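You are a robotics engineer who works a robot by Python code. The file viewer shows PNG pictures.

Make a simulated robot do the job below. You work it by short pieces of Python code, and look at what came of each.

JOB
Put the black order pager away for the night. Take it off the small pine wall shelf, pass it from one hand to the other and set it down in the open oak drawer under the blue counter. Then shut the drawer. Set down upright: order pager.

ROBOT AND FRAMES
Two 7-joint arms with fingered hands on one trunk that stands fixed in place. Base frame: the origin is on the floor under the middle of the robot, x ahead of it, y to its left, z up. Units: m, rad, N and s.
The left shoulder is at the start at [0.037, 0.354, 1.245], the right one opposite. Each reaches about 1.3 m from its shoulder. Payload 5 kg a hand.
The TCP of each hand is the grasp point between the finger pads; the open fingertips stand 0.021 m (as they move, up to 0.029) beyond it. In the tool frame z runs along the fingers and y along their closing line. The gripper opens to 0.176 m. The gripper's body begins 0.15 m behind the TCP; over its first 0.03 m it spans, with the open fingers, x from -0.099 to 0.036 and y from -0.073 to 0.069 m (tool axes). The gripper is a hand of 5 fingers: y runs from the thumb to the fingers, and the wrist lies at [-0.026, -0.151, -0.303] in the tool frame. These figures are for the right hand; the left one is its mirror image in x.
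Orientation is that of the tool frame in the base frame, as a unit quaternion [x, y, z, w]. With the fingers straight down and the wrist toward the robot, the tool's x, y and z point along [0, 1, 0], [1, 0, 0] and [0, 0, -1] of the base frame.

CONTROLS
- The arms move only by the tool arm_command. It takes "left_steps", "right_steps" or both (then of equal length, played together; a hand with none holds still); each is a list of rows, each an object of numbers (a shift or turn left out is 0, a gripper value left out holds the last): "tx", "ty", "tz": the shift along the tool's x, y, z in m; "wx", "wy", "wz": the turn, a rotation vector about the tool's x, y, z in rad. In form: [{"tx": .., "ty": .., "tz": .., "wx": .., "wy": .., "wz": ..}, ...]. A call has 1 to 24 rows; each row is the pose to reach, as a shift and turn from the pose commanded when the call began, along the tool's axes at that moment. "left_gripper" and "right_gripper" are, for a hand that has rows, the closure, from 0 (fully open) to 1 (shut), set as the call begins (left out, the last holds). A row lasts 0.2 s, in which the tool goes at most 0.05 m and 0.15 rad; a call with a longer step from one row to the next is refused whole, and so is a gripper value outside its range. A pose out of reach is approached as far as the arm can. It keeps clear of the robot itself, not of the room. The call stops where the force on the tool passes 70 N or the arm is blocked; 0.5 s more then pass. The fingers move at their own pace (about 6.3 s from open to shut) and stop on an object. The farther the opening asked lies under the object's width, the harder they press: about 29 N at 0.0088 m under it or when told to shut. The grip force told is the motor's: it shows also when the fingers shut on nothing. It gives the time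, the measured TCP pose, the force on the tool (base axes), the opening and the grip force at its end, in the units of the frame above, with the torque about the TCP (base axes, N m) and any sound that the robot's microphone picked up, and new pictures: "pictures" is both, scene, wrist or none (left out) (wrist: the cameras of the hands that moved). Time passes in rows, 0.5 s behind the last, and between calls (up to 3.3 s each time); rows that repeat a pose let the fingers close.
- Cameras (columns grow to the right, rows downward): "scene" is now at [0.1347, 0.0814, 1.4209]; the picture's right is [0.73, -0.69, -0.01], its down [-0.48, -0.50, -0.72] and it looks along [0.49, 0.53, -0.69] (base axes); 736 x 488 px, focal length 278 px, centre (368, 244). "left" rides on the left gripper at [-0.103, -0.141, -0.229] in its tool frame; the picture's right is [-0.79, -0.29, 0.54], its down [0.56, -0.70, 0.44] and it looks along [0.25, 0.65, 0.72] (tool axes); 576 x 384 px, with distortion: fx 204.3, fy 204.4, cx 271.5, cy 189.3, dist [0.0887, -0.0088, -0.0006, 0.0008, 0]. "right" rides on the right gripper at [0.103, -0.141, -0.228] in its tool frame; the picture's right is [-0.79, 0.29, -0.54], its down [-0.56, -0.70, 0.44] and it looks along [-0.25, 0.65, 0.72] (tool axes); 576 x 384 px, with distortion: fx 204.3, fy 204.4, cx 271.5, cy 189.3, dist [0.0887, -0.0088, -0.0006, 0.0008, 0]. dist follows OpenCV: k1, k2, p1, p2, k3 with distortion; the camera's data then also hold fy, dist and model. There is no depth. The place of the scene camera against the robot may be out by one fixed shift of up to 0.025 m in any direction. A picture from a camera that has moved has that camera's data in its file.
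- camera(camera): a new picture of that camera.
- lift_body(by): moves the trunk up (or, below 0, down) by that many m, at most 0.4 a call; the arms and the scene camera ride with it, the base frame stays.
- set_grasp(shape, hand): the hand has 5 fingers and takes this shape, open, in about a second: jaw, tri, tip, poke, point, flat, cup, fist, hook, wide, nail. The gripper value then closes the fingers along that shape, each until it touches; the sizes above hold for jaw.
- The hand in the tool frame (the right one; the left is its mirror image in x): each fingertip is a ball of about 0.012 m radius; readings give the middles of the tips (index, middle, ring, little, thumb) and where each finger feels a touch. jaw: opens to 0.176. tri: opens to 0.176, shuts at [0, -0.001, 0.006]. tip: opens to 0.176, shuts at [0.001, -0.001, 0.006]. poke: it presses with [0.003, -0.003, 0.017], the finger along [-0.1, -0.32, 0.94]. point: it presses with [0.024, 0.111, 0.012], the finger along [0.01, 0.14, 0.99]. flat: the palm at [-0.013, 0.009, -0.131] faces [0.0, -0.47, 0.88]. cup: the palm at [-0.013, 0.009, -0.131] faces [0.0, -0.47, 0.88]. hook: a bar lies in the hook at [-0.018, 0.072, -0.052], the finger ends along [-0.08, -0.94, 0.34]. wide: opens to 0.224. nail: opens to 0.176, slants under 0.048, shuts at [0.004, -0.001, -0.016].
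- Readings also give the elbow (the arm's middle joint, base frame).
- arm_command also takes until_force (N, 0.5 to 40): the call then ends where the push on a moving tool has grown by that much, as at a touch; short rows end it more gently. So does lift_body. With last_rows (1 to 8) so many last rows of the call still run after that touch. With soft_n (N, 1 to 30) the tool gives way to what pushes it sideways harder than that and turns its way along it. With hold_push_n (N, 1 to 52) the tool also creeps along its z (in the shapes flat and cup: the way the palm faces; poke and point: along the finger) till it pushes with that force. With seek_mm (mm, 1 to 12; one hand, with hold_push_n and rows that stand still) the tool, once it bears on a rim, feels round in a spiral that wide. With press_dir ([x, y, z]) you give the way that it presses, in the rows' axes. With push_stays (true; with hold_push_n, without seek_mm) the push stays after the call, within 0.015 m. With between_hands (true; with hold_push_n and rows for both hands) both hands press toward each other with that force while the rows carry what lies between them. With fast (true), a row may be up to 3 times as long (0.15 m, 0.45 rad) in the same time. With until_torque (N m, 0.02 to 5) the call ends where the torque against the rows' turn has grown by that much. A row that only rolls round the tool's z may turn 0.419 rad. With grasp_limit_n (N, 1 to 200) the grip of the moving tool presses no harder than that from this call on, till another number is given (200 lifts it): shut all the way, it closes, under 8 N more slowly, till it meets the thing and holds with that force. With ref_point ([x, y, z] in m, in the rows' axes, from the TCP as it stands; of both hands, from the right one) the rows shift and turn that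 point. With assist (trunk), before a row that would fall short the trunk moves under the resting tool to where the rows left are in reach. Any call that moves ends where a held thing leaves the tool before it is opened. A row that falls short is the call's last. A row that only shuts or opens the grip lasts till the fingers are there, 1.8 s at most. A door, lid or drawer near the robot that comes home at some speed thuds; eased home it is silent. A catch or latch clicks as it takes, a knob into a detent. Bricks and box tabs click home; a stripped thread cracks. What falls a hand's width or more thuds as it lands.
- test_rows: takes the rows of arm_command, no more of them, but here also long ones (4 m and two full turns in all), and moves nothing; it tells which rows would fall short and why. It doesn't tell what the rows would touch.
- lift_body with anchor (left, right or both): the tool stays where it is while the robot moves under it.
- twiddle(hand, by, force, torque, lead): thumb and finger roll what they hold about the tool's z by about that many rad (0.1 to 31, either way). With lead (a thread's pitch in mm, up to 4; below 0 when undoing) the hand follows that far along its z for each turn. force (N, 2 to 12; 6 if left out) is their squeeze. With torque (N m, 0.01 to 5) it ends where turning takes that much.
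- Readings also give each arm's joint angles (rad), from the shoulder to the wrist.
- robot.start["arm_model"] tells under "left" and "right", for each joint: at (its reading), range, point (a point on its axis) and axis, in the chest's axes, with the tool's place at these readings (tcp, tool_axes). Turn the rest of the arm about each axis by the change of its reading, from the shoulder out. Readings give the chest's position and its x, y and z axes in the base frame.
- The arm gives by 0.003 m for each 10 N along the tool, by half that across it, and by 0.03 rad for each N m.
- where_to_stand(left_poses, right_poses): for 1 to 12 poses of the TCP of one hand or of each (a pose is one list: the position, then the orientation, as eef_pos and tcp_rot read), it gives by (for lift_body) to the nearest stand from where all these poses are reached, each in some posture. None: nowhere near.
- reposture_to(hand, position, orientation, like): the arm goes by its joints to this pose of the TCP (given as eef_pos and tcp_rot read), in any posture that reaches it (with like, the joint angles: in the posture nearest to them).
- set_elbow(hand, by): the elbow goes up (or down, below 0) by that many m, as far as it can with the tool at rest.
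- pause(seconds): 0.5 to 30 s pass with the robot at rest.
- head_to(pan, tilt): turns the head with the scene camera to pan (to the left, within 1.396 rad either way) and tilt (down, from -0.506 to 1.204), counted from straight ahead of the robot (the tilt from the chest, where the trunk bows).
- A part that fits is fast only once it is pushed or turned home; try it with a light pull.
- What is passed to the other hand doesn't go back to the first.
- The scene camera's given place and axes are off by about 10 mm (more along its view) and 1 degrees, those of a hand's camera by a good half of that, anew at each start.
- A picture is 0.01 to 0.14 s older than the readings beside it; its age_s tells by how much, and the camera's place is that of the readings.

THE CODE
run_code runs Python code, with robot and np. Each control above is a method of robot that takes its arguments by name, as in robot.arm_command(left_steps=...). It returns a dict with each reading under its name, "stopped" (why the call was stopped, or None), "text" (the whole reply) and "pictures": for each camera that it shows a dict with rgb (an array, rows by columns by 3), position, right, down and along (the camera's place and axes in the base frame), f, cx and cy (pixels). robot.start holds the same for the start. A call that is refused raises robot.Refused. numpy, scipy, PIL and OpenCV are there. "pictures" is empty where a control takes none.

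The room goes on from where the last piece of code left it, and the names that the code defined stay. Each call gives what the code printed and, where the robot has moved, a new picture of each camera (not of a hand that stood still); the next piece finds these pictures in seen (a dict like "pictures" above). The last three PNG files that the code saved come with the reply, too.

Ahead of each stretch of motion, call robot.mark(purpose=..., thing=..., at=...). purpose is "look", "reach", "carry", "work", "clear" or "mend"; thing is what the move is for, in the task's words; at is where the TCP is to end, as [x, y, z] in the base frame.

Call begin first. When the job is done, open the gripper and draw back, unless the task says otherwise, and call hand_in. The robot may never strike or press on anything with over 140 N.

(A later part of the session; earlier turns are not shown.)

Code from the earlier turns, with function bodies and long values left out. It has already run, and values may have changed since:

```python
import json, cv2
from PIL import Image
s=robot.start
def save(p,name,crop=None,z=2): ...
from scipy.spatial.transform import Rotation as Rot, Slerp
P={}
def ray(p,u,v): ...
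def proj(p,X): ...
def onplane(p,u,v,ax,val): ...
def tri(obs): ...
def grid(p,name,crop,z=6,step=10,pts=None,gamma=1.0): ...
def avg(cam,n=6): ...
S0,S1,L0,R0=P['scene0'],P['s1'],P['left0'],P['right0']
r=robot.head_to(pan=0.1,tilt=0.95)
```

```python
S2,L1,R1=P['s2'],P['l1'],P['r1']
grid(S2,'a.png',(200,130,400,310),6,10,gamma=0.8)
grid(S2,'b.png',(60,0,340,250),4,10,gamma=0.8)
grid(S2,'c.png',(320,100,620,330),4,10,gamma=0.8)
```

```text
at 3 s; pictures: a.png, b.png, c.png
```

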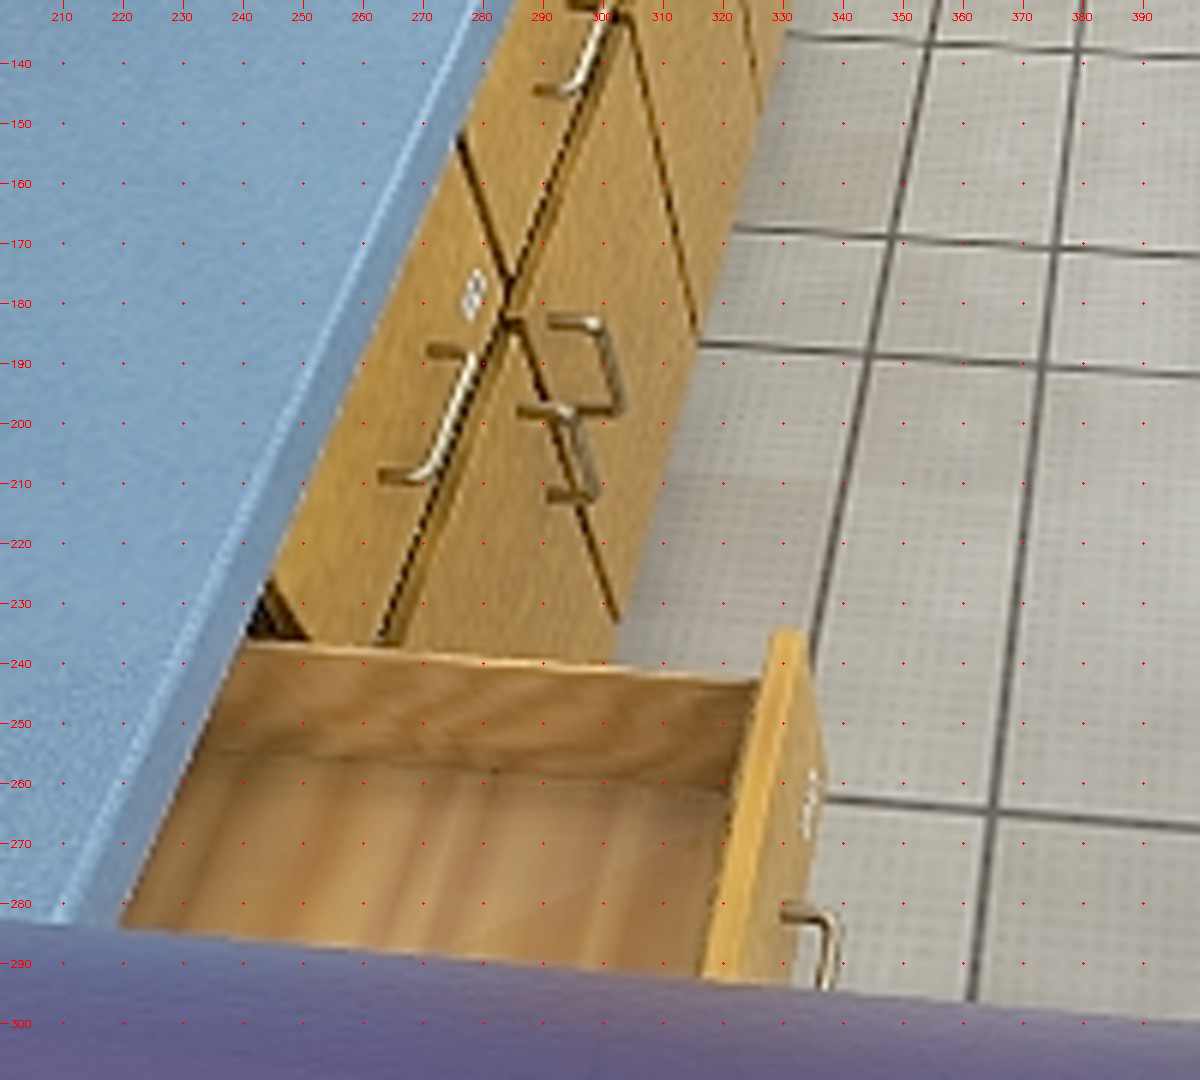

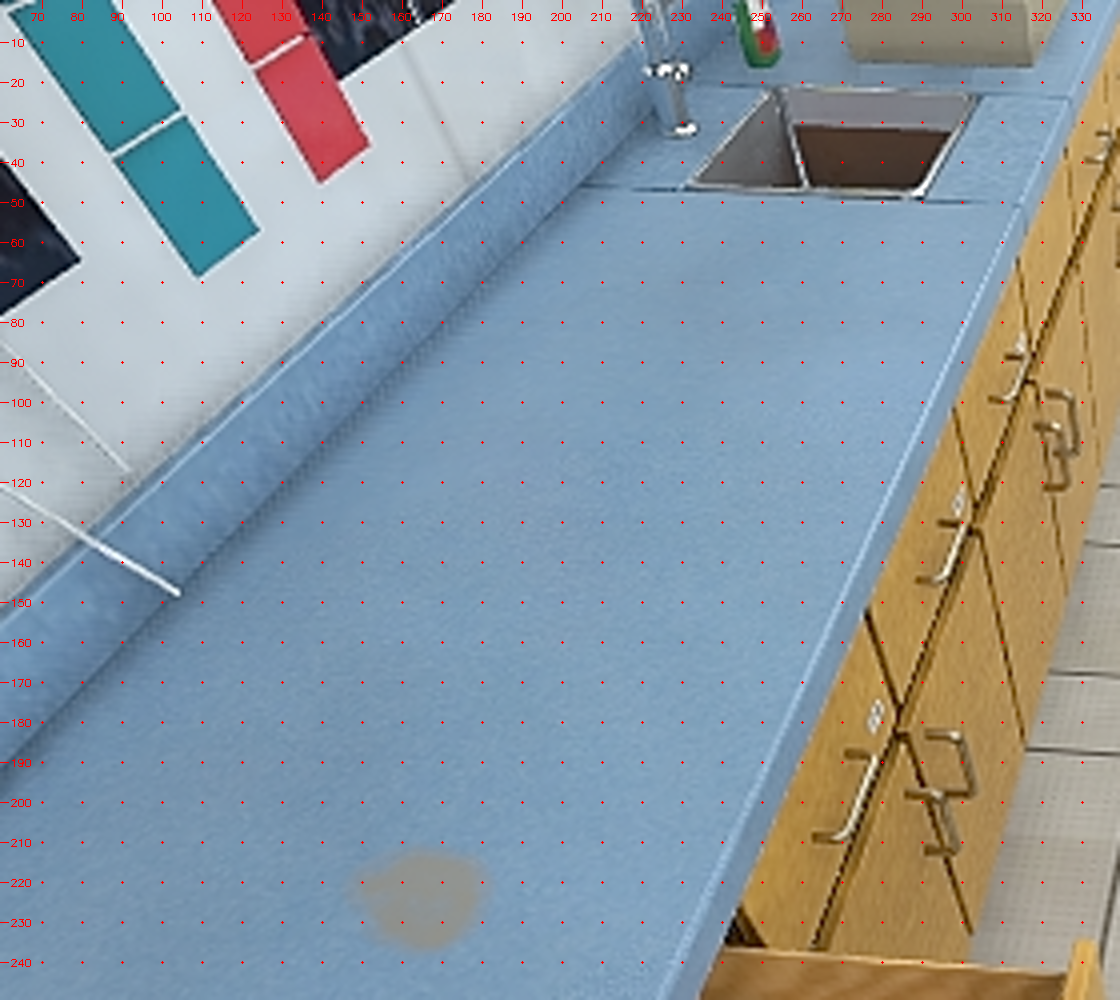

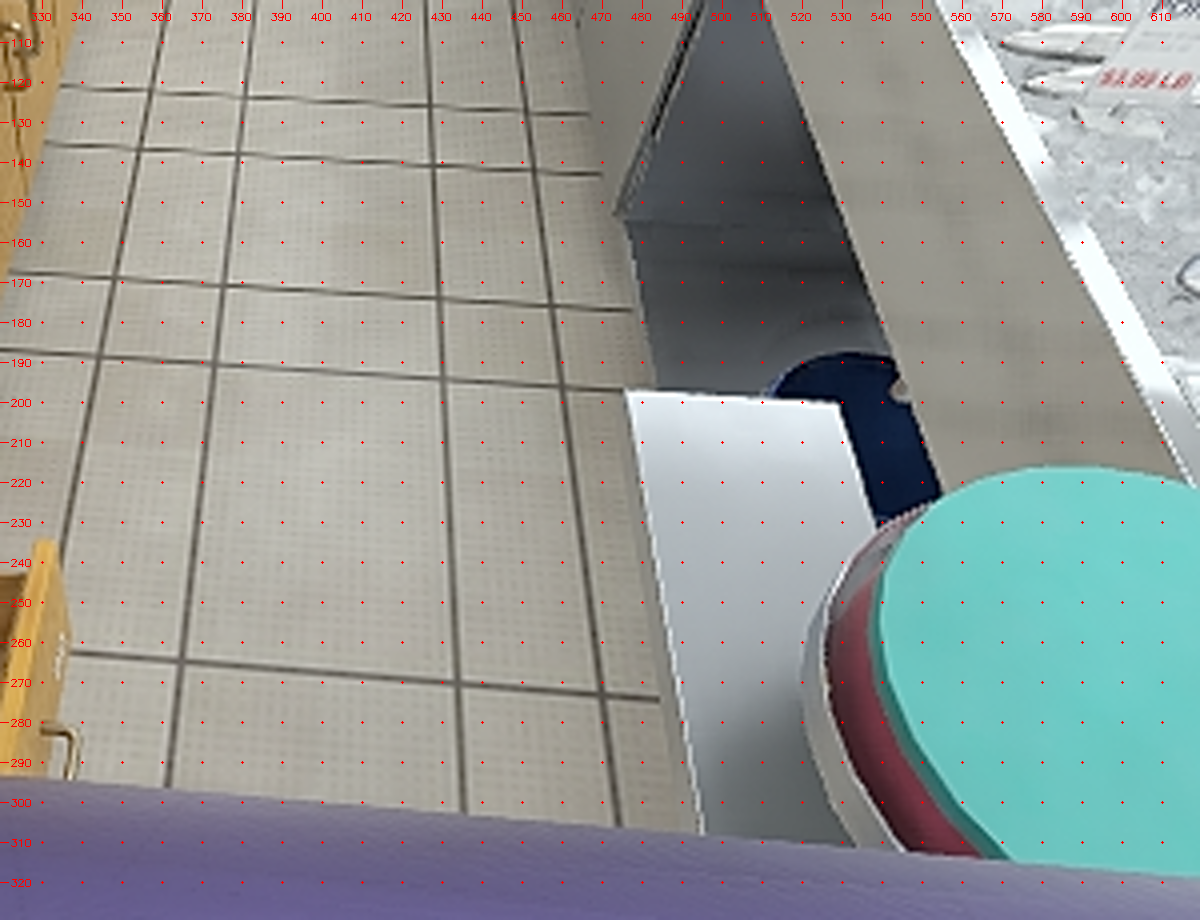

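```python
def multi(items,name,z=8,gamma=0.8,step=10):
    ims=[]
    for it in items:
        p,crop=it[:2]; grid(p,'tmp_.png',crop,z,step,pts=(it[2] if len(it)>2 else None),gamma=gamma); ims.append(Image.open('tmp_.png').copy())
    W=sum(i.width for i in ims);H=max(i.height for i in ims);o=Image.new('RGB',(W,H));x=0
    for i in ims:o.paste(i,(x,0));x+=i.width
    o.save(name)
    import os; os.remove('tmp_.png')
multi([(S0,(465,95,555,145)),(S1,(470,270,560,320))],'a.png')
multi([(L1,(230,80,295,145)),(R1,(115,25,215,100))],'b.png')
grid(L1,'c.png',(330,40,576,230),5,10,gamma=0.8)
```

```text
at 3 s; pictures: a.png, b.png, c.png
```

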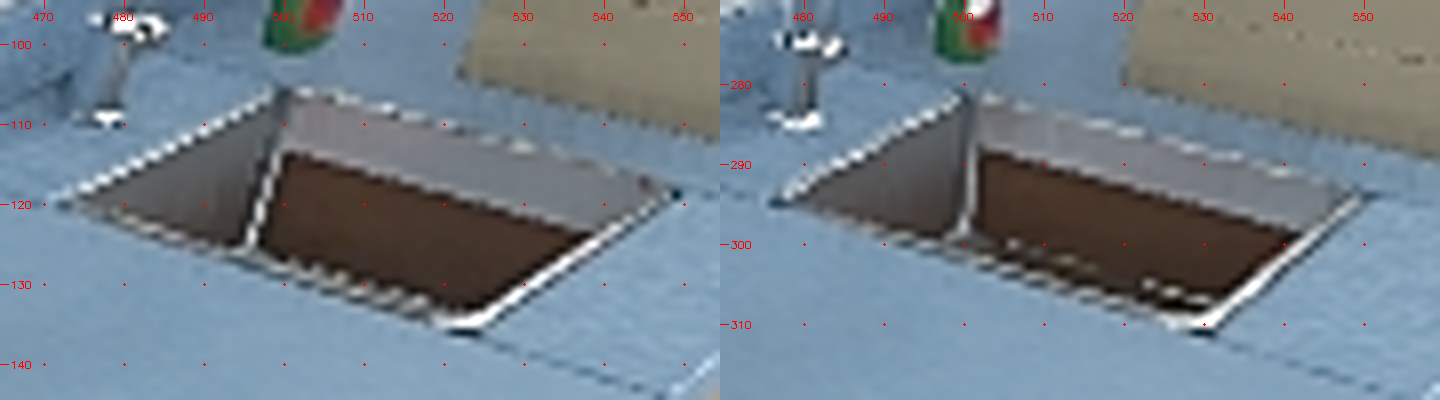

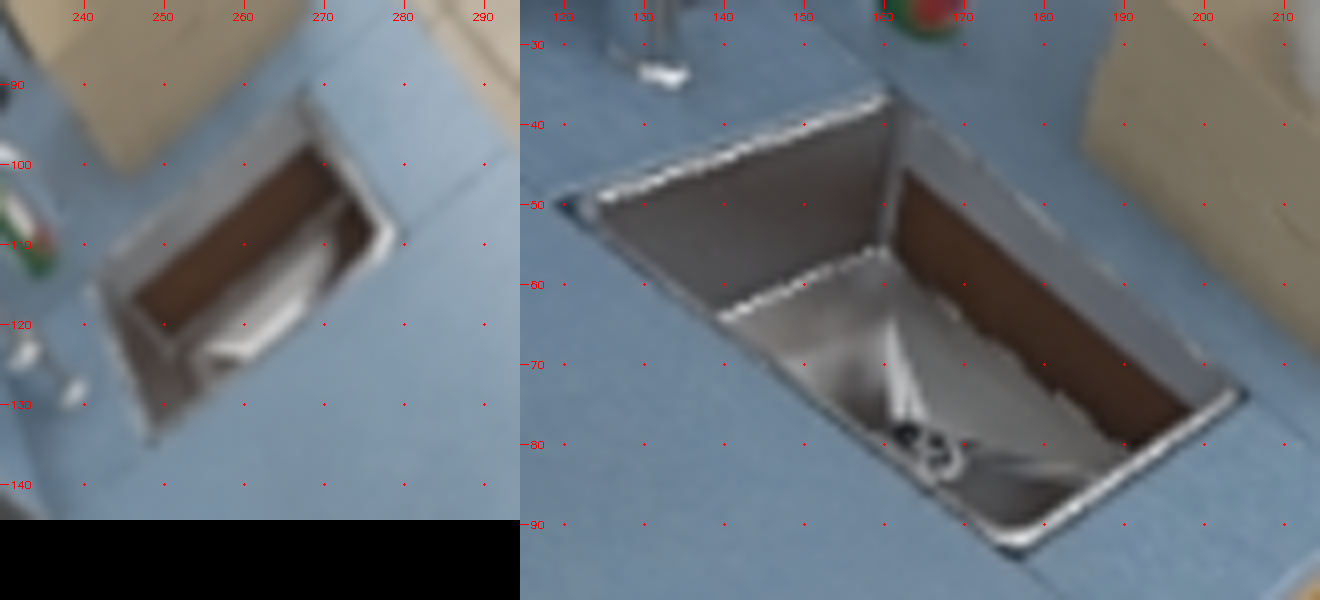

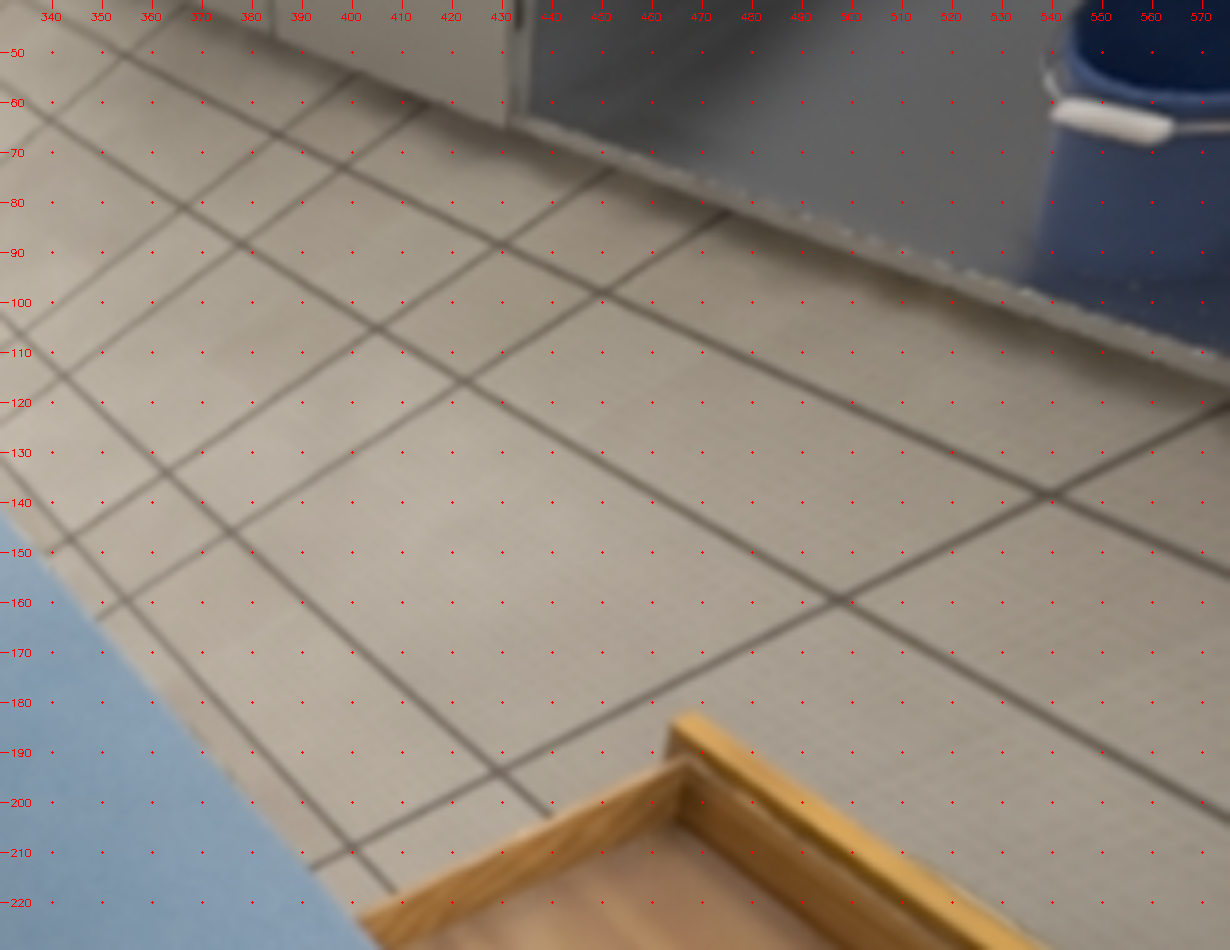

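```python
from scipy.optimize import least_squares
V={'S0':(S0,'scene'),'S1':(S1,'scene'),'S2':(S2,'scene'),'L1':(L1,'left'),'R1':(R1,'right')}
OBS={
'fa1':{'L1':(400,209),'R1':(105,272)},
'fa2':{'S2':(365,264.7),'L1':(429.5,194),'R1':(137.7,286.3),'S0':(484,364)},
'fa3':{'S2':(434,270),'L1':(497.5,159.5),'R1':(191.7,310.3)},
'fa4':{'S2':(470,273),'L1':(539.5,138.5),'R1':(216.5,321.7)},
'fb1':{'S2':(344.7,188.7),'L1':(355,160),'R1':(168,200.5),'S0':(503.5,276)},
'fb2':{'S2':(373.2,190.7),'L1':(375.8,146),'R1':(190.3,213.5)},
'fb3':{'S2':(430.3,194.2),'L1':(422.5,116),'R1':(229,236.7)},
'fb4':{'S2':(460,196.2),'L1':(450,98)},
'fc1':{'S2':(348.3,169),'L1':(344,147.3),'R1':(182.3,184.5)},
'fc2':{'S2':(375.3,170.7),'L1':(362.8,134),'R1':(202.7,196.7)},
'fc3':{'S2':(429,174),'L1':(405,105.3)},
'fc4':{'S2':(457.3,175.6),'L1':(429.5,88.5)},
'sinkNW':{'S0':(471.5,120),'S1':(476,294.8),'S2':(230.5,46.5),'L1':(248.2,135),'R1':(119,50)},
'sinkNF':{'S0':(524,136.3),'S1':(531,311.5),'S2':(290.7,49.5),'L1':(280,109),'R1':(176.5,94.5)},
'sinkFF':{'S0':(549.7,118.6),'S1':(551.3,293.7),'S2':(305,23),'L1':(267.5,90.5),'R1':(205.8,74)},
'sinkFW':{'S0':(499.7,105.3),'S1':(500.3,280.7),'S2':(252.5,21),'L1':(240.3,113.5),'R1':(160.7,35.3)},
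'stain':{'S0':(352.8,233),'S2':(165.3,224),'L1':(353,248.7)},
'cord':{'S1':(358.3,336.5),'S2':(104.5,148),'L1':(264,231)},
'dfo':{'S0':(478,320.3),'S2':(333,234.5),'L1':(468.3,181.3),'R1':(73.5,344.5)},
'dfi':{'S0':(474,317.5),'S2':(328.5,234.3),'L1':(463.5,184.3),'R1':(68,342.7)},
'h1a':{'S0':(425,258.3),'S2':(263,208.5),'R1':(19.5,264)},
'h1b':{'S0':(441.3,244.5),'S2':(271,187.7),'R1':(54.5,236)},
'shBL':{'S0':(244,59),'S1':(276.5,254.5),'L1':(191.7,291)},
'wire':{'S1':(287.8,217),'L1':(154,264.7)},
'wtNW':{'S2':(475.7,197),'R1':(222,339)},
'scrTL':{'S0':(358.7,4.6),'S1':(372.3,216.6)},'scrBR':{'S0':(379.2,20),'S1':(388.4,226.3)},
'tealBL':{'S1':(391.5,290.3),'S2':(109,68.7)},'tealBR':{'S1':(403.5,287),'S2':(124.5,57)},'redBL':{'S1':(415.7,281.5),'S2':(139.7,45.3)},'redBR':{'S1':(426.3,278),'S2':(152,36)},
}
CAMS=['scene','left','right']
def corr(p,cam,x):
    i=CAMS.index(cam); w=x[6*i:6*i+3]; t=x[6*i+3:6*i+6]
    M=np.stack([p['right'],p['down'],p['along']],1)
    U,_,Vt=np.linalg.svd(M); M=U@Vt
    M2=M@Rot.from_rotvec(w).as_matrix()
    q=dict(p); q['position']=np.array(p['position'])+M@t+(x[18:21] if cam=='scene' else 0)
    q['right'],q['down'],q['along']=M2.T; return q
KNOWN={}
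def bundle(verbose=True):
    names=list(OBS)
    X0=[tri([(V[v][0],*uv) for v,uv in OBS[n].items()])[0] if n not in KNOWN else KNOWN[n] for n in names]
    def res(x):
        C={v:corr(p,c,x) for v,(p,c) in V.items()}; out=[]
        for i,n in enumerate(names):
            X=x[21+3*i:24+3*i]
            for v,uv in OBS[n].items(): out+=list((proj(C[v],X)[0]-uv)/0.6)
            if n[0]=='f' and len(n)==3: out.append(X[2]/0.002)
            if n in KNOWN: out+=list((X-KNOWN[n])/0.0015)
        for i,k in enumerate([1,0.6,0.6]):
            out+=list(x[6*i:6*i+3]/(0.012*k))+list(x[6*i+3:6*i+6]/(0.008*k))
        out+=list(x[18:21]/0.01)
        return np.array(out)
    sol=least_squares(res,np.r_[np.zeros(21),np.ravel(X0)],loss='soft_l1',x_scale=0.01)
    x=sol.x; C={v:corr(p,c,x) for v,(p,c) in V.items()}
    PT={n:x[21+3*i:24+3*i] for i,n in enumerate(names)}
    if verbose:
        print(x[:21].reshape(-1,3))
        for n in names: print(n,PT[n],{v:tuple(np.round(proj(C[v],PT[n])[0]-uv,1).tolist()) for v,uv in OBS[n].items()})
    return x[:21],C,PT
CX,C,PT=bundle()
def pose(r,h): return np.array(r[h+'_eef_pos']),Rot.from_quat(r[h+'_tcp_rot'])
pl,Rl=pose(r,'left')
tips=pl+Rl.apply(np.array(r['left_fingertips']))
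grid(S1,'a.png',(230,150,350,215),10,10,pts=proj(C['S1'],tips),gamma=0.7)
```

```text
[[-0.0113  0.0066  0.0043]
 [ 0.0123  0.0036 -0.0033]
 [ 0.0003 -0.0073 -0.0066]
 [-0.0038  0.      0.0151]
 [ 0.0012  0.0115 -0.0074]
 [ 0.0015  0.0022 -0.0027]
 [-0.0068 -0.0145 -0.0026]]
fa1 [0.9461 0.2767 0.    ] {'L1': (-0.1, 0.0), 'R1': (0.0, 0.1)}
fa2 [ 0.9433  0.071  -0.0003] {'S2': (-0.1, 0.1), 'L1': (0.4, -0.0), 'R1': (-0.1, -0.0), 'S0': (0.1, -0.3)}
fa3 [ 0.9436 -0.3245  0.0002] {'S2': (-0.3, 0.2), 'L1': (0.1, 0.1), 'R1': (0.4, -0.2)}
fa4 [ 0.9433 -0.5284  0.0001] {'S2': (-0.1, 0.1), 'L1': (0.0, 0.1), 'R1': (0.2, -0.1)}
fb1 [ 1.543   0.2735 -0.0002] {'S2': (-0.2, -0.0), 'L1': (-0.0, -0.4), 'R1': (-0.1, 0.4), 'S0': (0.1, -0.1)}
fb2 [ 1.5439  0.0709 -0.0001] {'S2': (0.0, -0.2), 'L1': (0.1, 0.0), 'R1': (-0.1, 0.1)}
fb3 [ 1.5433 -0.3257  0.    ] {'S2': (-0.0, 0.1), 'L1': (0.1, -0.1), 'R1': (-0.1, -0.2)}
fb4 [ 1.5449 -0.5295  0.    ] {'S2': (0.1, -0.0), 'L1': (-0.0, 0.1)}
fc1 [1.7454 0.2723 0.0001] {'S2': (0.1, 0.3), 'L1': (-0.0, -0.1), 'R1': (-0.0, -0.2)}
fc2 [1.7484 0.0702 0.    ] {'S2': (0.2, 0.0), 'L1': (0.1, 0.0), 'R1': (-0.3, -0.3)}
fc3 [ 1.7484 -0.3247  0.0001] {'S2': (0.2, 0.1), 'L1': (-0.2, 0.1)}
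fc4 [ 1.75   -0.5291  0.0001] {'S2': (0.1, 0.1), 'L1': (-0.1, -0.1)}
sinkNW [1.8323 0.8976 0.7407] {'S0': (-0.4, 0.1), 'S1': (-0.1, -0.2), 'S2': (-0.0, -0.1), 'L1': (0.2, -0.0), 'R1': (0.2, 0.0)}
sinkNF [1.8342 0.5613 0.7382] {'S0': (-0.1, 0.3), 'S1': (0.0, 0.1), 'S2': (-0.2, -0.2), 'L1': (0.1, -0.1), 'R1': (0.1, -0.1)}
sinkFF [2.2088 0.5635 0.7384] {'S0': (0.4, -0.1), 'S1': (-0.1, 0.2), 'S2': (-0.0, 0.3), 'L1': (0.0, -0.3), 'R1': (-0.3, -0.3)}
sinkFW [2.2048 0.8983 0.7417] {'S0': (0.4, -0.2), 'S1': (-0.1, 0.3), 'S2': (-0.3, -0.1), 'L1': (-0.0, 0.6), 'R1': (0.2, 0.1)}
stain [0.6075 0.6383 0.7362] {'S0': (-0.4, -0.2), 'S2': (0.2, 0.1), 'L1': (0.0, -0.2)}
cord [0.9123 1.0167 0.7553] {'S1': (0.2, 0.2), 'S2': (-0.0, -0.2), 'L1': (-0.0, 0.2)}
dfo [0.661  0.1403 0.6739] {'S0': (0.4, 0.3), 'S2': (0.5, -0.3), 'L1': (-0.4, 0.2), 'R1': (-0.6, -0.0)}
dfi [0.6614 0.1555 0.6717] {'S0': (-0.3, 0.1), 'S2': (0.4, -0.1), 'L1': (-0.2, -0.4), 'R1': (-0.2, 0.0)}
h1a [0.8003 0.4374 0.61  ] {'S0': (-0.3, -0.3), 'S2': (-0.3, 0.1), 'R1': (0.4, 0.3)}
h1b [0.9114 0.4381 0.6084] {'S0': (-0.1, -0.2), 'S2': (0.1, 0.1), 'R1': (0.0, 0.0)}
shBL [0.5656 1.0706 1.2205] {'S0': (-0.2, 0.1), 'S1': (0.3, -0.1), 'L1': (0.0, -0.0)}
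wire [0.611  1.0467 1.3611] {'S1': (0.1, -0.0), 'L1': (0.0, 0.1)}
wtNW [ 0.805  -0.3088  0.7388] {'S2': (-0.2, 0.0), 'R1': (0.2, 0.1)}
scrTL [1.0014 1.0058 1.3301] {'S0': (-0.1, 0.0), 'S1': (0.1, -0.0)}
scrBR [1.0259 0.9277 1.2911] {'S0': (-0.0, 0.0), 'S1': (0.0, -0.0)}
tealBL [1.2189 1.0909 0.8859] {'S1': (-0.2, 0.1), 'S2': (0.1, -0.1)}
tealBR [1.2684 1.042  0.9077] {'S1': (0.3, -0.2), 'S2': (-0.1, 0.2)}
redBL [1.4189 1.0776 0.8914] {'S1': (0.0, -0.0), 'S2': (-0.0, 0.0)}
redBR [1.484  1.0494 0.9041] {'S1': (-0.1, 0.1), 'S2': (0.1, -0.1)}
at 3 s; pictures: a.png
```

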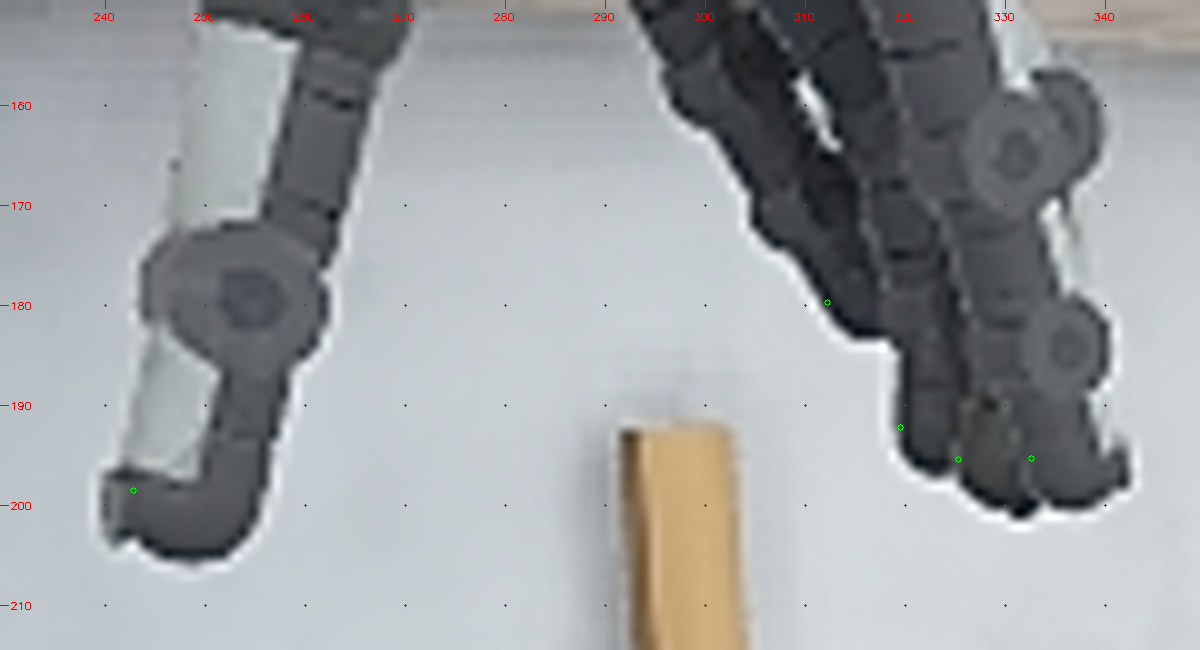

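```python
pr,Rr=pose(r,'right'); tipsR=pr+Rr.apply(np.array(r['right_fingertips']))
for n,i,uv in [('tI',0,(336.7,195)),('tM',1,(330,195.7)),('tR',2,(323.7,192.2)),('tL',3,(316.3,178.7)),('tT',4,(248.7,199))]:
    KNOWN[n]=tips[i]; OBS[n]={'S1':uv}
CX,C,PT=bundle()
multi([(L1,(225,150,285,210),proj(C['L1'],tips)),(L1,(275,285,335,345),proj(C['L1'],tips))],'a.png',10)
multi([(R1,(260,150,320,210),proj(C['R1'],tipsR)),(R1,(215,280,275,340),proj(C['R1'],tipsR))],'b.png',10)
```

```text
[[-0.012   0.006   0.0041]
 [ 0.0124  0.0031 -0.0029]
 [-0.0013 -0.0069 -0.0066]
 [-0.0053  0.0072  0.0093]
 [-0.0004  0.0084 -0.008 ]
 [-0.0003  0.0035 -0.0081]
 [-0.0163 -0.0112 -0.0025]]
fa1 [0.9356 0.2813 0.    ] {'L1': (-0.1, 0.0), 'R1': (0.0, 0.1)}
fa2 [ 0.9331  0.0751 -0.0002] {'S2': (-0.1, 0.1), 'L1': (0.4, -0.0), 'R1': (-0.0, -0.0), 'S0': (0.1, -0.3)}
fa3 [ 0.9335 -0.3203  0.0002] {'S2': (-0.3, 0.2), 'L1': (0.1, 0.1), 'R1': (0.4, -0.2)}
fa4 [ 0.9334 -0.5242  0.0002] {'S2': (-0.1, 0.1), 'L1': (0.0, 0.1), 'R1': (0.2, -0.1)}
fb1 [ 1.5323  0.278  -0.0002] {'S2': (-0.2, -0.0), 'L1': (0.0, -0.4), 'R1': (-0.0, 0.4), 'S0': (-0.0, -0.1)}
fb2 [ 1.5332  0.0756 -0.0001] {'S2': (-0.0, -0.2), 'L1': (0.1, -0.0), 'R1': (-0.1, 0.1)}
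fb3 [ 1.5327 -0.3207  0.    ] {'S2': (-0.0, 0.1), 'L1': (0.1, -0.1), 'R1': (-0.0, -0.2)}
fb4 [ 1.5345 -0.5245 -0.    ] {'S2': (0.0, -0.1), 'L1': (0.0, 0.1)}
fc1 [1.7343 0.2772 0.0001] {'S2': (0.0, 0.3), 'L1': (0.0, -0.1), 'R1': (0.0, -0.2)}
fc2 [1.7374 0.0751 0.    ] {'S2': (0.2, 0.0), 'L1': (0.1, 0.0), 'R1': (-0.2, -0.3)}
fc3 [ 1.7376 -0.3196  0.0001] {'S2': (0.1, 0.1), 'L1': (-0.1, 0.1)}
fc4 [ 1.7393 -0.5239  0.    ] {'S2': (0.0, 0.1), 'L1': (-0.1, -0.1)}
sinkNW [1.825  0.9033 0.7388] {'S0': (-0.3, 0.0), 'S1': (-0.2, -0.1), 'S2': (0.0, -0.1), 'L1': (0.2, -0.1), 'R1': (0.2, 0.0)}
sinkNF [1.8266 0.5663 0.7365] {'S0': (-0.1, 0.3), 'S1': (0.0, 0.2), 'S2': (-0.2, -0.2), 'L1': (0.1, -0.1), 'R1': (0.1, -0.1)}
sinkFF [2.2    0.5684 0.737 ] {'S0': (0.4, -0.1), 'S1': (-0.1, 0.3), 'S2': (-0.0, 0.3), 'L1': (0.1, -0.3), 'R1': (-0.3, -0.4)}
sinkFW [2.1961 0.9034 0.7402] {'S0': (0.5, -0.2), 'S1': (-0.1, 0.3), 'S2': (-0.3, -0.1), 'L1': (-0.0, 0.6), 'R1': (0.2, 0.1)}
stain [0.5983 0.6427 0.7354] {'S0': (-0.4, -0.3), 'S2': (0.2, 0.1), 'L1': (0.0, -0.1)}
cord [0.9035 1.022  0.7542] {'S1': (0.1, 0.2), 'S2': (-0.0, -0.1), 'L1': (-0.0, 0.2)}
dfo [0.6523 0.1439 0.6729] {'S0': (0.5, 0.3), 'S2': (0.6, -0.3), 'L1': (-0.5, 0.2), 'R1': (-0.7, 0.0)}
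dfi [0.6526 0.1592 0.6706] {'S0': (-0.2, 0.1), 'S2': (0.5, -0.1), 'L1': (-0.3, -0.3), 'R1': (-0.2, 0.1)}
h1a [0.7916 0.442  0.6085] {'S0': (-0.3, -0.3), 'S2': (-0.3, 0.1), 'R1': (0.5, 0.3)}
h1b [0.9031 0.4429 0.6067] {'S0': (-0.1, -0.3), 'S2': (0.1, 0.1), 'R1': (0.0, 0.0)}
shBL [0.5573 1.0773 1.2195] {'S0': (-0.2, 0.1), 'S1': (0.3, -0.1), 'L1': (0.0, 0.1)}
wire [0.6033 1.0536 1.3606] {'S1': (0.3, -0.1), 'L1': (0.0, 0.2)}
wtNW [ 0.7975 -0.3061  0.7368] {'S2': (-0.0, 0.0), 'R1': (0.1, 0.0)}
scrTL [0.9957 1.0143 1.3291] {'S0': (-0.1, 0.0), 'S1': (0.1, -0.0)}
scrBR [1.0205 0.936  1.2898] {'S0': (-0.0, 0.0), 'S1': (0.0, -0.0)}
tealBL [1.2085 1.0944 0.8858] {'S1': (-0.2, 0.1), 'S2': (0.1, -0.1)}
tealBR [1.2585 1.046  0.9073] {'S1': (0.3, -0.2), 'S2': (-0.1, 0.2)}
redBL [1.4093 1.0819 0.8908] {'S1': (0.0, -0.0), 'S2': (-0.0, 0.0)}
redBR [1.4748 1.0541 0.9034] {'S1': (-0.1, 0.1), 'S2': (0.1, -0.1)}
tI [0.528  0.629  1.4553] {'S1': (0.1, 0.1)}
tM [0.5282 0.659  1.4535] {'S1': (-0.2, -0.2)}
tR [0.5296 0.688  1.4611] {'S1': (-0.1, -0.0)}
tL [0.5263 0.7145 1.4935] {'S1': (-0.0, 0.5)}
tT [0.3269 0.6399 1.4563] {'S1': (-0.0, -0.2)}
at 3 s; pictures: a.png, b.png
```

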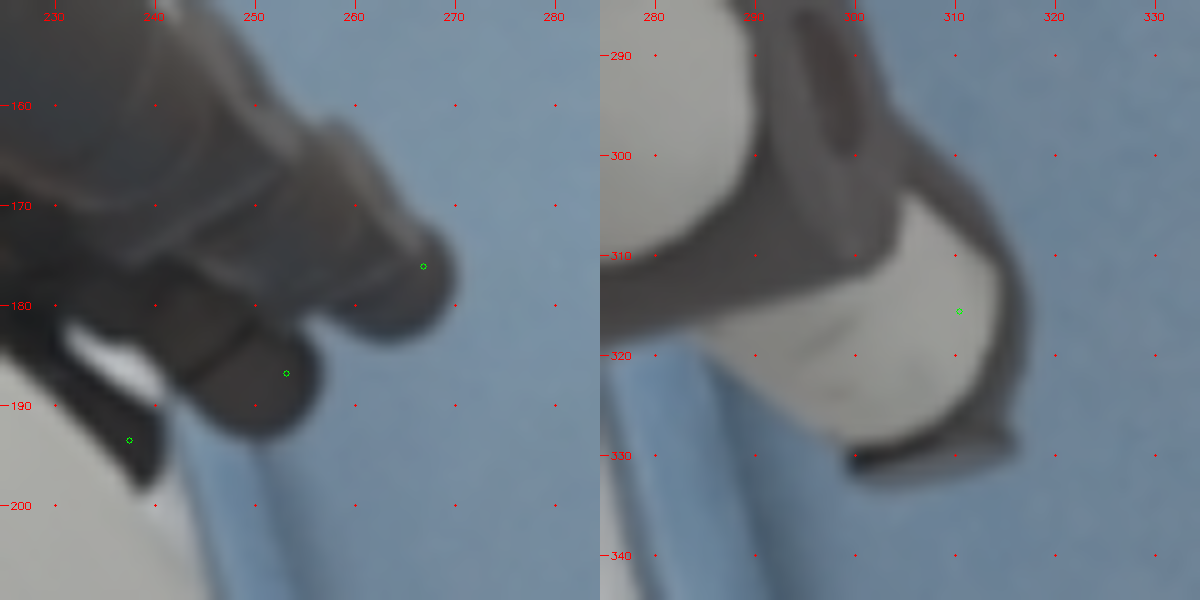

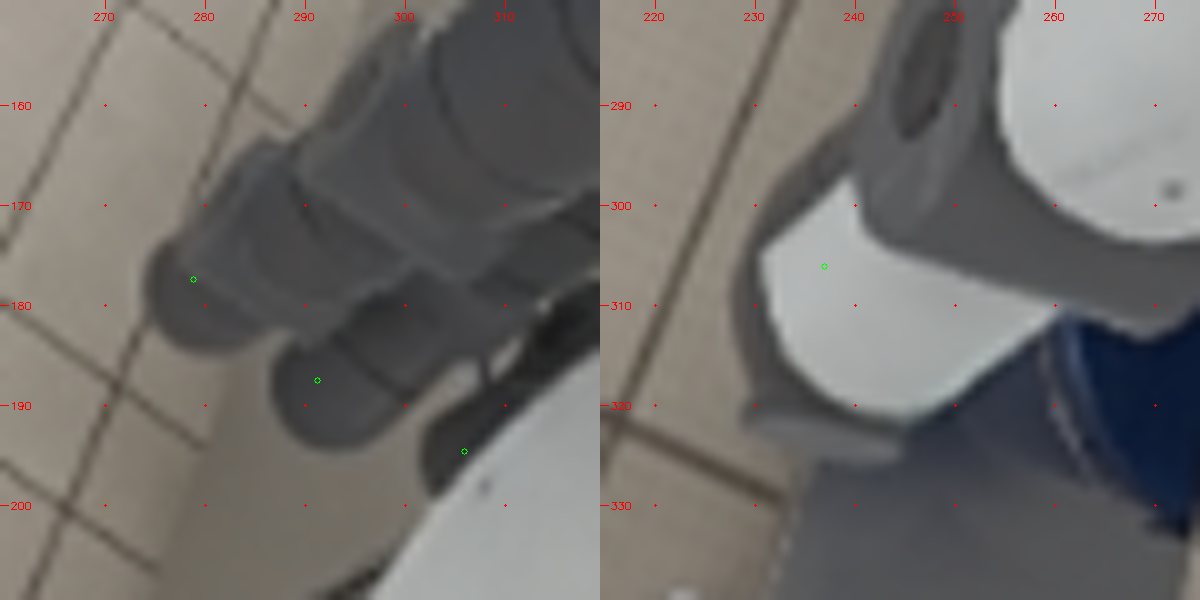

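```python
print(proj(C['L1'],tips))
OBS['tI']['L1']=(263.5,177.2);OBS['tM']['L1']=(250.2,187);OBS['tT']['L1']=(305.5,316)
for n,i,uv in [('rI',0,(280.7,178.2)),('rM',1,(293.2,188)),('rT',4,(239.5,308.5))]:
    KNOWN[n]=tipsR[i]; OBS[n]={'R1':uv}
CX,C,PT=bundle(False); print(CX.reshape(-1,3))
for n in ['stain','dfo','dfi','h1a','h1b','shBL','wtNW','sinkNW']: print(n,PT[n])
zs=PT['shBL'][2]
for v,l in [('S1',[('shFL',301.8,264.8),('shFR',418,238.6),('shBR',396,235.5),('pgFL',387.2,243.2),('pgBL',365.7,240.3),('pgFR',396.5,240.7)]),('S0',[('shFL',277,70),('shFR',415,40.3),('shBR',390,36.7),('pgFL',376.8,46.3),('pgBL',351.2,42.8),('pgFR',389.3,43)])]:
    for n,u,w in l: print(v,n,onplane(C[v],u,w,2,zs))
print('upper shelf', onplane(C['S1'],371,154,1,1.08), onplane(C['S1'],395,151,2,onplane(C['S1'],371,154,1,1.08)[2]))
print('counter edge',[onplane(C['S2'],u,w,2,0.736) for u,w in [(210,282),(250,196),(278,132)]],[onplane(C['L1'],u,w,2,0.736) for u,w in [(400,223),(476,307),(541,383)]])
print('drawer floor far corner',tri([(C['L1'],465,204.5),(C['S0'],452.5,338),(C['S2'],321.5,261)]))
print('drawer side top far corner',tri([(C['L1'],467,192.5),(C['S0'],464,324),(C['R1'],56,353)]))
```

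```text
[[266.8261 176.1835]
 [253.1386 186.832 ]
 [237.4358 193.5688]
 [212.7346 195.6455]
 [310.4429 315.6489]]
[[-0.0131  0.0051  0.0038]
 [ 0.0128  0.0025 -0.0028]
 [-0.0026 -0.0091 -0.0066]
 [ 0.0003  0.0059  0.0096]
 [-0.0011  0.0082 -0.0101]
 [-0.0031  0.0023 -0.0068]
 [-0.0157 -0.0106 -0.0024]]
stain [0.5953 0.6394 0.7397]
dfo [0.6519 0.1444 0.6739]
dfi [0.652  0.1595 0.6718]
h1a [0.7906 0.4423 0.6094]
h1b [0.9017 0.4431 0.6077]
shBL [0.5543 1.0705 1.2207]
wtNW [ 0.7977 -0.3046  0.7367]
sinkNW [1.8175 0.9012 0.7404]
S1 shFL [0.5568 0.8827 1.2207]
S1 shFR [1.1615 0.8806 1.2207]
S1 shBR [1.1456 1.006  1.2207]
S1 pgFL [0.9887 0.9132 1.2207]
S1 pgBL [0.9627 1.0265 1.2207]
S1 pgFR [1.0559 0.92   1.2207]
S0 shFL [0.5569 0.8764 1.2207]
S0 shFR [1.1615 0.8809 1.2207]
S0 shBR [1.1548 1.0057 1.2207]
S0 pgFL [0.9795 0.9067 1.2207]
S0 pgBL [0.9608 1.0238 1.2207]
S0 pgFR [1.0549 0.9161 1.2207]
upper shelf [1.0501 1.08   1.6101] [1.0465 0.9248 1.6101]
counter edge [array([0.4233, 0.4301, 0.736 ]), array([0.7347, 0.427 , 0.736 ]), array([1.0823, 0.4306, 0.736 ])] [array([0.6029, 0.4304, 0.736 ]), array([0.3042, 0.429 , 0.736 ]), array([0.1487, 0.4357, 0.736 ])]
drawer floor far corner (array([0.6036, 0.1832, 0.583 ]), [array([0.4, 0.8]), array([-0.6, -1. ]), array([ 1.3, -0.5])])
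drawer side top far corner (array([0.6234, 0.1693, 0.6553]), [array([-0.6, -0.1]), array([0.5, 0.4]), array([-0.8,  0.5])])
at 3 s; pictures: none, as the robot has not moved
```

```python
AM=robot.start['arm_model']
def chest(r): return np.array(r['chest position']),np.array(r['chest axes']).T
def fk(h,q,ch):
    m=AM[h]; R=np.eye(3); t=np.zeros(3); pts=[];axs=[]
    for i in range(7):
        p=np.array(m['point'][i]);a=np.array(m['axis'][i]);a/=np.linalg.norm(a)
        pts.append(R@p+t);axs.append(R@a)
        Ri=Rot.from_rotvec(a*(q[i]-m['at'][i])).as_matrix()
        t=t+R@(p-Ri@p);R=R@Ri
    c,Rc=ch
    return c+Rc@(R@np.array(m['tcp'])+t),Rot.from_matrix(Rc@R@np.array(m['tool_axes']).T),c+np.array(pts)@Rc.T,np.array(axs)@Rc.T
def ik(h,q,p,R,ch,it=60):
    q=np.array(q,float);rg=np.array(AM[h]['range'])
    for k in range(it):
        p0,R0_,pts,axs=fk(h,q,ch)
        e=np.r_[p-p0,0.3*(R*R0_.inv()).as_rotvec()]
        if np.linalg.norm(e)<1e-4:break
        J=np.r_[np.cross(axs,p0-pts).T,0.3*axs.T]
        W=np.diag(np.clip(np.minimum(q-rg[:,0],rg[:,1]-q)/0.5,0.05,1))
        dq=W@J.T@np.linalg.solve(J@W@J.T+1e-4*np.eye(6),e)
        q=np.clip(q+dq*min(1,0.2/np.abs(dq).max()),rg[:,0],rg[:,1])
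    return q,np.linalg.norm(e),pts
for h in ['left','right']:
    a=fk(h,r[h+'_joint angles'],chest(r));print(a[0],a[1].as_quat(),a[2][3],a[2][5],r[h+'_eef_pos'])
def frame(y,z):
    z=np.array(z,float);z/=np.linalg.norm(z);y=np.array(y,float);y-=z*(y@z);y/=np.linalg.norm(y)
    return Rot.from_matrix(np.stack([np.cross(y,z),y,z],1))
UP=np.array([0,0,1.])
def eb(th): return np.array([np.cos(np.radians(th)),np.sin(np.radians(th)),0])
def es(th): return np.cross(eb(th),UP)
def RL(th,al): a=np.radians(al); return frame(es(th),np.cos(a)*eb(th)-np.sin(a)*UP)
def RR(th,be): b=np.radians(be); return frame(-es(th),-np.sin(b)*eb(th)-np.cos(b)*UP)
from scipy.interpolate import CubicSpline, PchipInterpolator
def path(keys,n=None,vmax=0.042,wmax=0.125,ease=0.25):
    """smooth path through key poses, eased at both ends"""
    ps=np.array([k[0] for k in keys],float);Rs=Rot.concatenate([k[1] for k in keys])
    d=[max(np.linalg.norm(ps[i+1]-ps[i])/vmax,(Rs[i+1]*Rs[i].inv()).magnitude()/wmax,1e-3) for i in range(len(keys)-1)]
    T=np.r_[0,np.cumsum(d)]
    f=PchipInterpolator(T,ps) if len(keys)>2 else (lambda t:ps[0]+np.outer(t/T[-1],ps[1]-ps[0]))
    if n is None: n=max(2,int(np.ceil(T[-1]/(1-ease))))
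    tm=(np.arange(n)+.5)/n; v=np.minimum(1,np.minimum(tm,1-tm)/max(ease,1e-6)); t=np.clip(np.cumsum(v)/v.sum()*T[-1],0,T[-1])
    Rr_=Slerp(T,Rs)(t); pp=f(t)
    return [(pp[i],Rr_[i]) for i in range(n)]
def rows(p0,R0_,poses):
    o=[]
    for p,R in poses:
        t=R0_.inv().apply(p-p0);w=(R0_.inv()*R).as_rotvec()
        o.append(dict(zip(['tx','ty','tz','wx','wy','wz'],[float(x) for x in np.r_[t,w]])))
    return o
def sim(h,q,poses,ch,every=4):
    for i,(p,R) in enumerate(poses):
        q,e,pts=ik(h,q,p,R,ch)
        if i%every==every-1 or i==len(poses)-1: print(i,'p',np.round(p,2),'q',np.round(q,2),'e %.3f'%e,'elb',np.round(pts[3],2),'wr',np.round(pts[5],2))
    return q
ch=chest(r)
G=np.array([1.01,0.955,1.252]);Rg=RL(100,15);pre=G-0.15*Rg.apply([0,0,1])
pa=path([(pl,Rl),(pre,Rg)]);print(len(pa))
q=sim('left',r['left_joint angles'],pa,ch)
q=sim('left',q,path([(pre,Rg),(G,Rg)]),ch)
print(robot.test_rows(left_steps=rows(pl,Rl,pa+[(G,Rg)]))['text'])
H=np.array([0.66,0.2,1.02])
for th in [0,-30]:
    print('th',th)
    sim('left',q,path([(G,Rg),(pre,Rg),(H,RL(th,15))]),ch,6)
    qr=sim('right',r['right_joint angles'],path([(pr,Rr),(H+[0,0,0.04],RR(th,30))]),ch,6)
    qr=sim('right',qr,path([(H+[0,0,0.04],RR(th,30)),(np.array([0.48,0.29,0.63]),RR(th,30))]),ch,6)
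```

```text
[0.4064 0.6402 1.4668] [0.7073 0.7069 0.0047 0.0041] [0.0199 0.8294 1.4025] [0.2519 0.6663 1.7676] [0.4282, 0.64, 1.461]
[0.8416 0.0096 1.5282] [0.7081 0.7061 0.0042 0.0065] [ 0.416  -0.2801  1.5629] [ 0.6862 -0.0153  1.8286] [0.8637, 0.0109, 1.5155]
21
3 p [0.49 0.66 1.44] q [ 0.17  1.92  0.77  1.8   1.81 -1.75  0.38] e 0.000 elb [0.04 0.81 1.44] wr [0.34 0.64 1.75]
7 p [0.64 0.7  1.4 ] q [-0.11  2.12  0.71  1.72  1.57 -1.53  0.31] e 0.000 elb [0.11 0.77 1.52] wr [0.5  0.58 1.69]
11 p [0.79 0.74 1.36] q [-0.42  2.35  0.66  1.53  1.33 -1.36  0.32] e 0.000 elb [0.23 0.69 1.56] wr [0.67 0.53 1.6 ]
15 p [0.94 0.79 1.32] q [-0.82  2.56  0.73  1.15  1.03 -1.3   0.27] e 0.000 elb [0.39 0.61 1.5 ] wr [0.84 0.51 1.48]
19 p [1.03 0.81 1.29] q [-1.15  2.57  1.14  0.77  0.62 -1.3   0.09] e 0.081 elb [0.45 0.6  1.38] wr [0.91 0.57 1.42]
20 p [1.04 0.81 1.29] q [-1.15  2.57  1.13  0.75  0.62 -1.29  0.09] e 0.092 elb [0.45 0.6  1.38] wr [0.91 0.58 1.42]
3 p [1.01 0.94 1.26] q [-1.15  2.57  0.88  0.7   0.76 -1.08  0.13] e 0.002 elb [0.45 0.6  1.37] wr [0.91 0.63 1.36]
4 p [1.01 0.96 1.25] q [-1.15  2.56  0.85  0.68  0.78 -1.05  0.13] e 0.000 elb [0.45 0.6  1.37] wr [0.91 0.65 1.36]
left hand would fall short: row 19, 20, 21, 22 (row 19: joint 1, 2 at its end (1 is at the shoulder); short by 0.016 m and 0.035 rad; another posture of the arm reaches the last pose; with assist the robot looks for a place from which the rows are in reach)
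left fingertips at the last pose, as now bent (base frame): [[1.107, 0.975, 1.242], [1.105, 0.984, 1.271], [1.106, 0.984, 1.301], [1.107, 0.96, 1.335], [0.909, 0.941, 1.253]]
th 0
5 p [1.03 0.86 1.28] q [-1.15  2.57  1.06  0.71  0.66 -1.21  0.08] e 0.067 elb [0.45 0.6  1.38] wr [0.91 0.6  1.41]
11 p [1.02 0.65 1.28] q [-1.1   2.42  1.22  1.42  0.51 -1.3   0.14] e 0.000 elb [0.41 0.66 1.39] wr [0.8  0.41 1.38]
17 p [0.92 0.45 1.22] q [-1.09  2.22  1.23  2.    0.4  -1.11  0.17] e 0.000 elb [0.34 0.73 1.37] wr [0.61 0.36 1.33]
23 p [0.75 0.27 1.1 ] q [-1.13  2.09  1.03  2.42 -0.   -0.86  0.35] e 0.000 elb [0.3  0.77 1.33] wr [0.44 0.35 1.2 ]
29 p [0.66 0.2  1.02] q [-1.15  2.12  0.8   2.51 -0.39 -0.83  0.53] e 0.016 elb [0.31 0.77 1.32] wr [0.38 0.35 1.12]
5 p [0.81 0.06 1.39] q [ 2.09  0.11 -1.29  1.01 -1.54  1.53 -2.55] e 0.000 elb [ 0.48 -0.37  1.47] wr [ 0.72 -0.05  1.7 ]
11 p [0.72 0.15 1.19] q [ 1.57  0.02 -0.9   1.13 -1.57  1.59 -3.  ] e 0.012 elb [ 0.54 -0.33  1.24] wr [ 0.79 -0.03  1.47]
17 p [0.66 0.2  1.06] q [ 1.38 -0.18 -0.77  0.89 -1.57  1.71 -3.  ] e 0.156 elb [ 0.51 -0.24  1.15] wr [0.84 0.05 1.31]
5 p [0.6  0.23 0.92] q [ 1.2  -0.12 -0.95  1.08 -1.57  1.53 -3.  ] e 0.149 elb [ 0.49 -0.26  1.05] wr [0.78 0.08 1.17]
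11 p [0.51 0.28 0.7 ] q [ 1.02 -0.11 -1.24  1.09 -1.57  1.23 -3.  ] e 0.175 elb [ 0.44 -0.27  0.97] wr [0.69 0.13 0.95]
15 p [0.48 0.29 0.63] q [ 0.96 -0.13 -1.31  1.02 -1.57  1.14 -3.  ] e 0.193 elb [ 0.42 -0.25  0.95] wr [0.66 0.14 0.88]
th -30
5 p [1.03 0.86 1.28] q [-1.15  2.57  1.06  0.71  0.66 -1.21  0.08] e 0.067 elb [0.45 0.6  1.38] wr [0.91 0.6  1.41]
11 p [1.02 0.65 1.28] q [-1.09  2.34  1.23  1.51  0.5  -1.19  0.09] e 0.000 elb [0.38 0.69 1.38] wr [0.77 0.44 1.38]
17 p [0.92 0.45 1.22] q [-1.09  2.04  1.24  2.01  0.46 -0.7  -0.03] e 0.000 elb [0.28 0.78 1.34] wr [0.6  0.45 1.33]
23 p [0.75 0.27 1.1 ] q [-1.15  1.88  1.06  2.22  0.28 -0.03 -0.13] e 0.000 elb [0.21 0.82 1.29] wr [0.51 0.48 1.2 ]
29 p [0.66 0.2  1.02] q [-1.15  1.91  0.87  2.25  0.52  0.23 -0.56] e 0.000 elb [0.23 0.82 1.29] wr [0.49 0.47 1.12]
5 p [0.8  0.07 1.38] q [ 2.08  0.15 -1.32  1.13 -1.59  1.51 -2.36] e 0.000 elb [ 0.48 -0.39  1.47] wr [ 0.7  -0.04  1.68]
11 p [0.71 0.16 1.16] q [ 1.69  0.23 -1.25  1.43 -1.48  1.21 -2.6 ] e 0.000 elb [ 0.53 -0.44  1.28] wr [ 0.72 -0.04  1.44]
16 p [0.66 0.2  1.06] q [ 1.49  0.19 -1.22  1.41 -1.41  1.13 -2.87] e 0.000 elb [ 0.53 -0.41  1.18] wr [ 0.74 -0.02  1.31]
5 p [0.6  0.23 0.92] q [ 1.34  0.2  -1.35  1.54 -1.56  0.96 -2.8 ] e 0.000 elb [ 0.51 -0.42  1.11] wr [0.68 0.01 1.17]
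11 p [0.51 0.28 0.7 ] q [ 1.11  0.14 -1.53  1.52 -1.82  0.74 -2.75] e 0.000 elb [ 0.47 -0.39  1.  ] wr [0.59 0.06 0.95]
15 p [0.48 0.29 0.63] q [ 1.03  0.11 -1.58  1.46 -1.89  0.67 -2.76] e 0.000 elb [ 0.45 -0.37  0.96] wr [0.56 0.07 0.88]
at 3 s; pictures: scene
```

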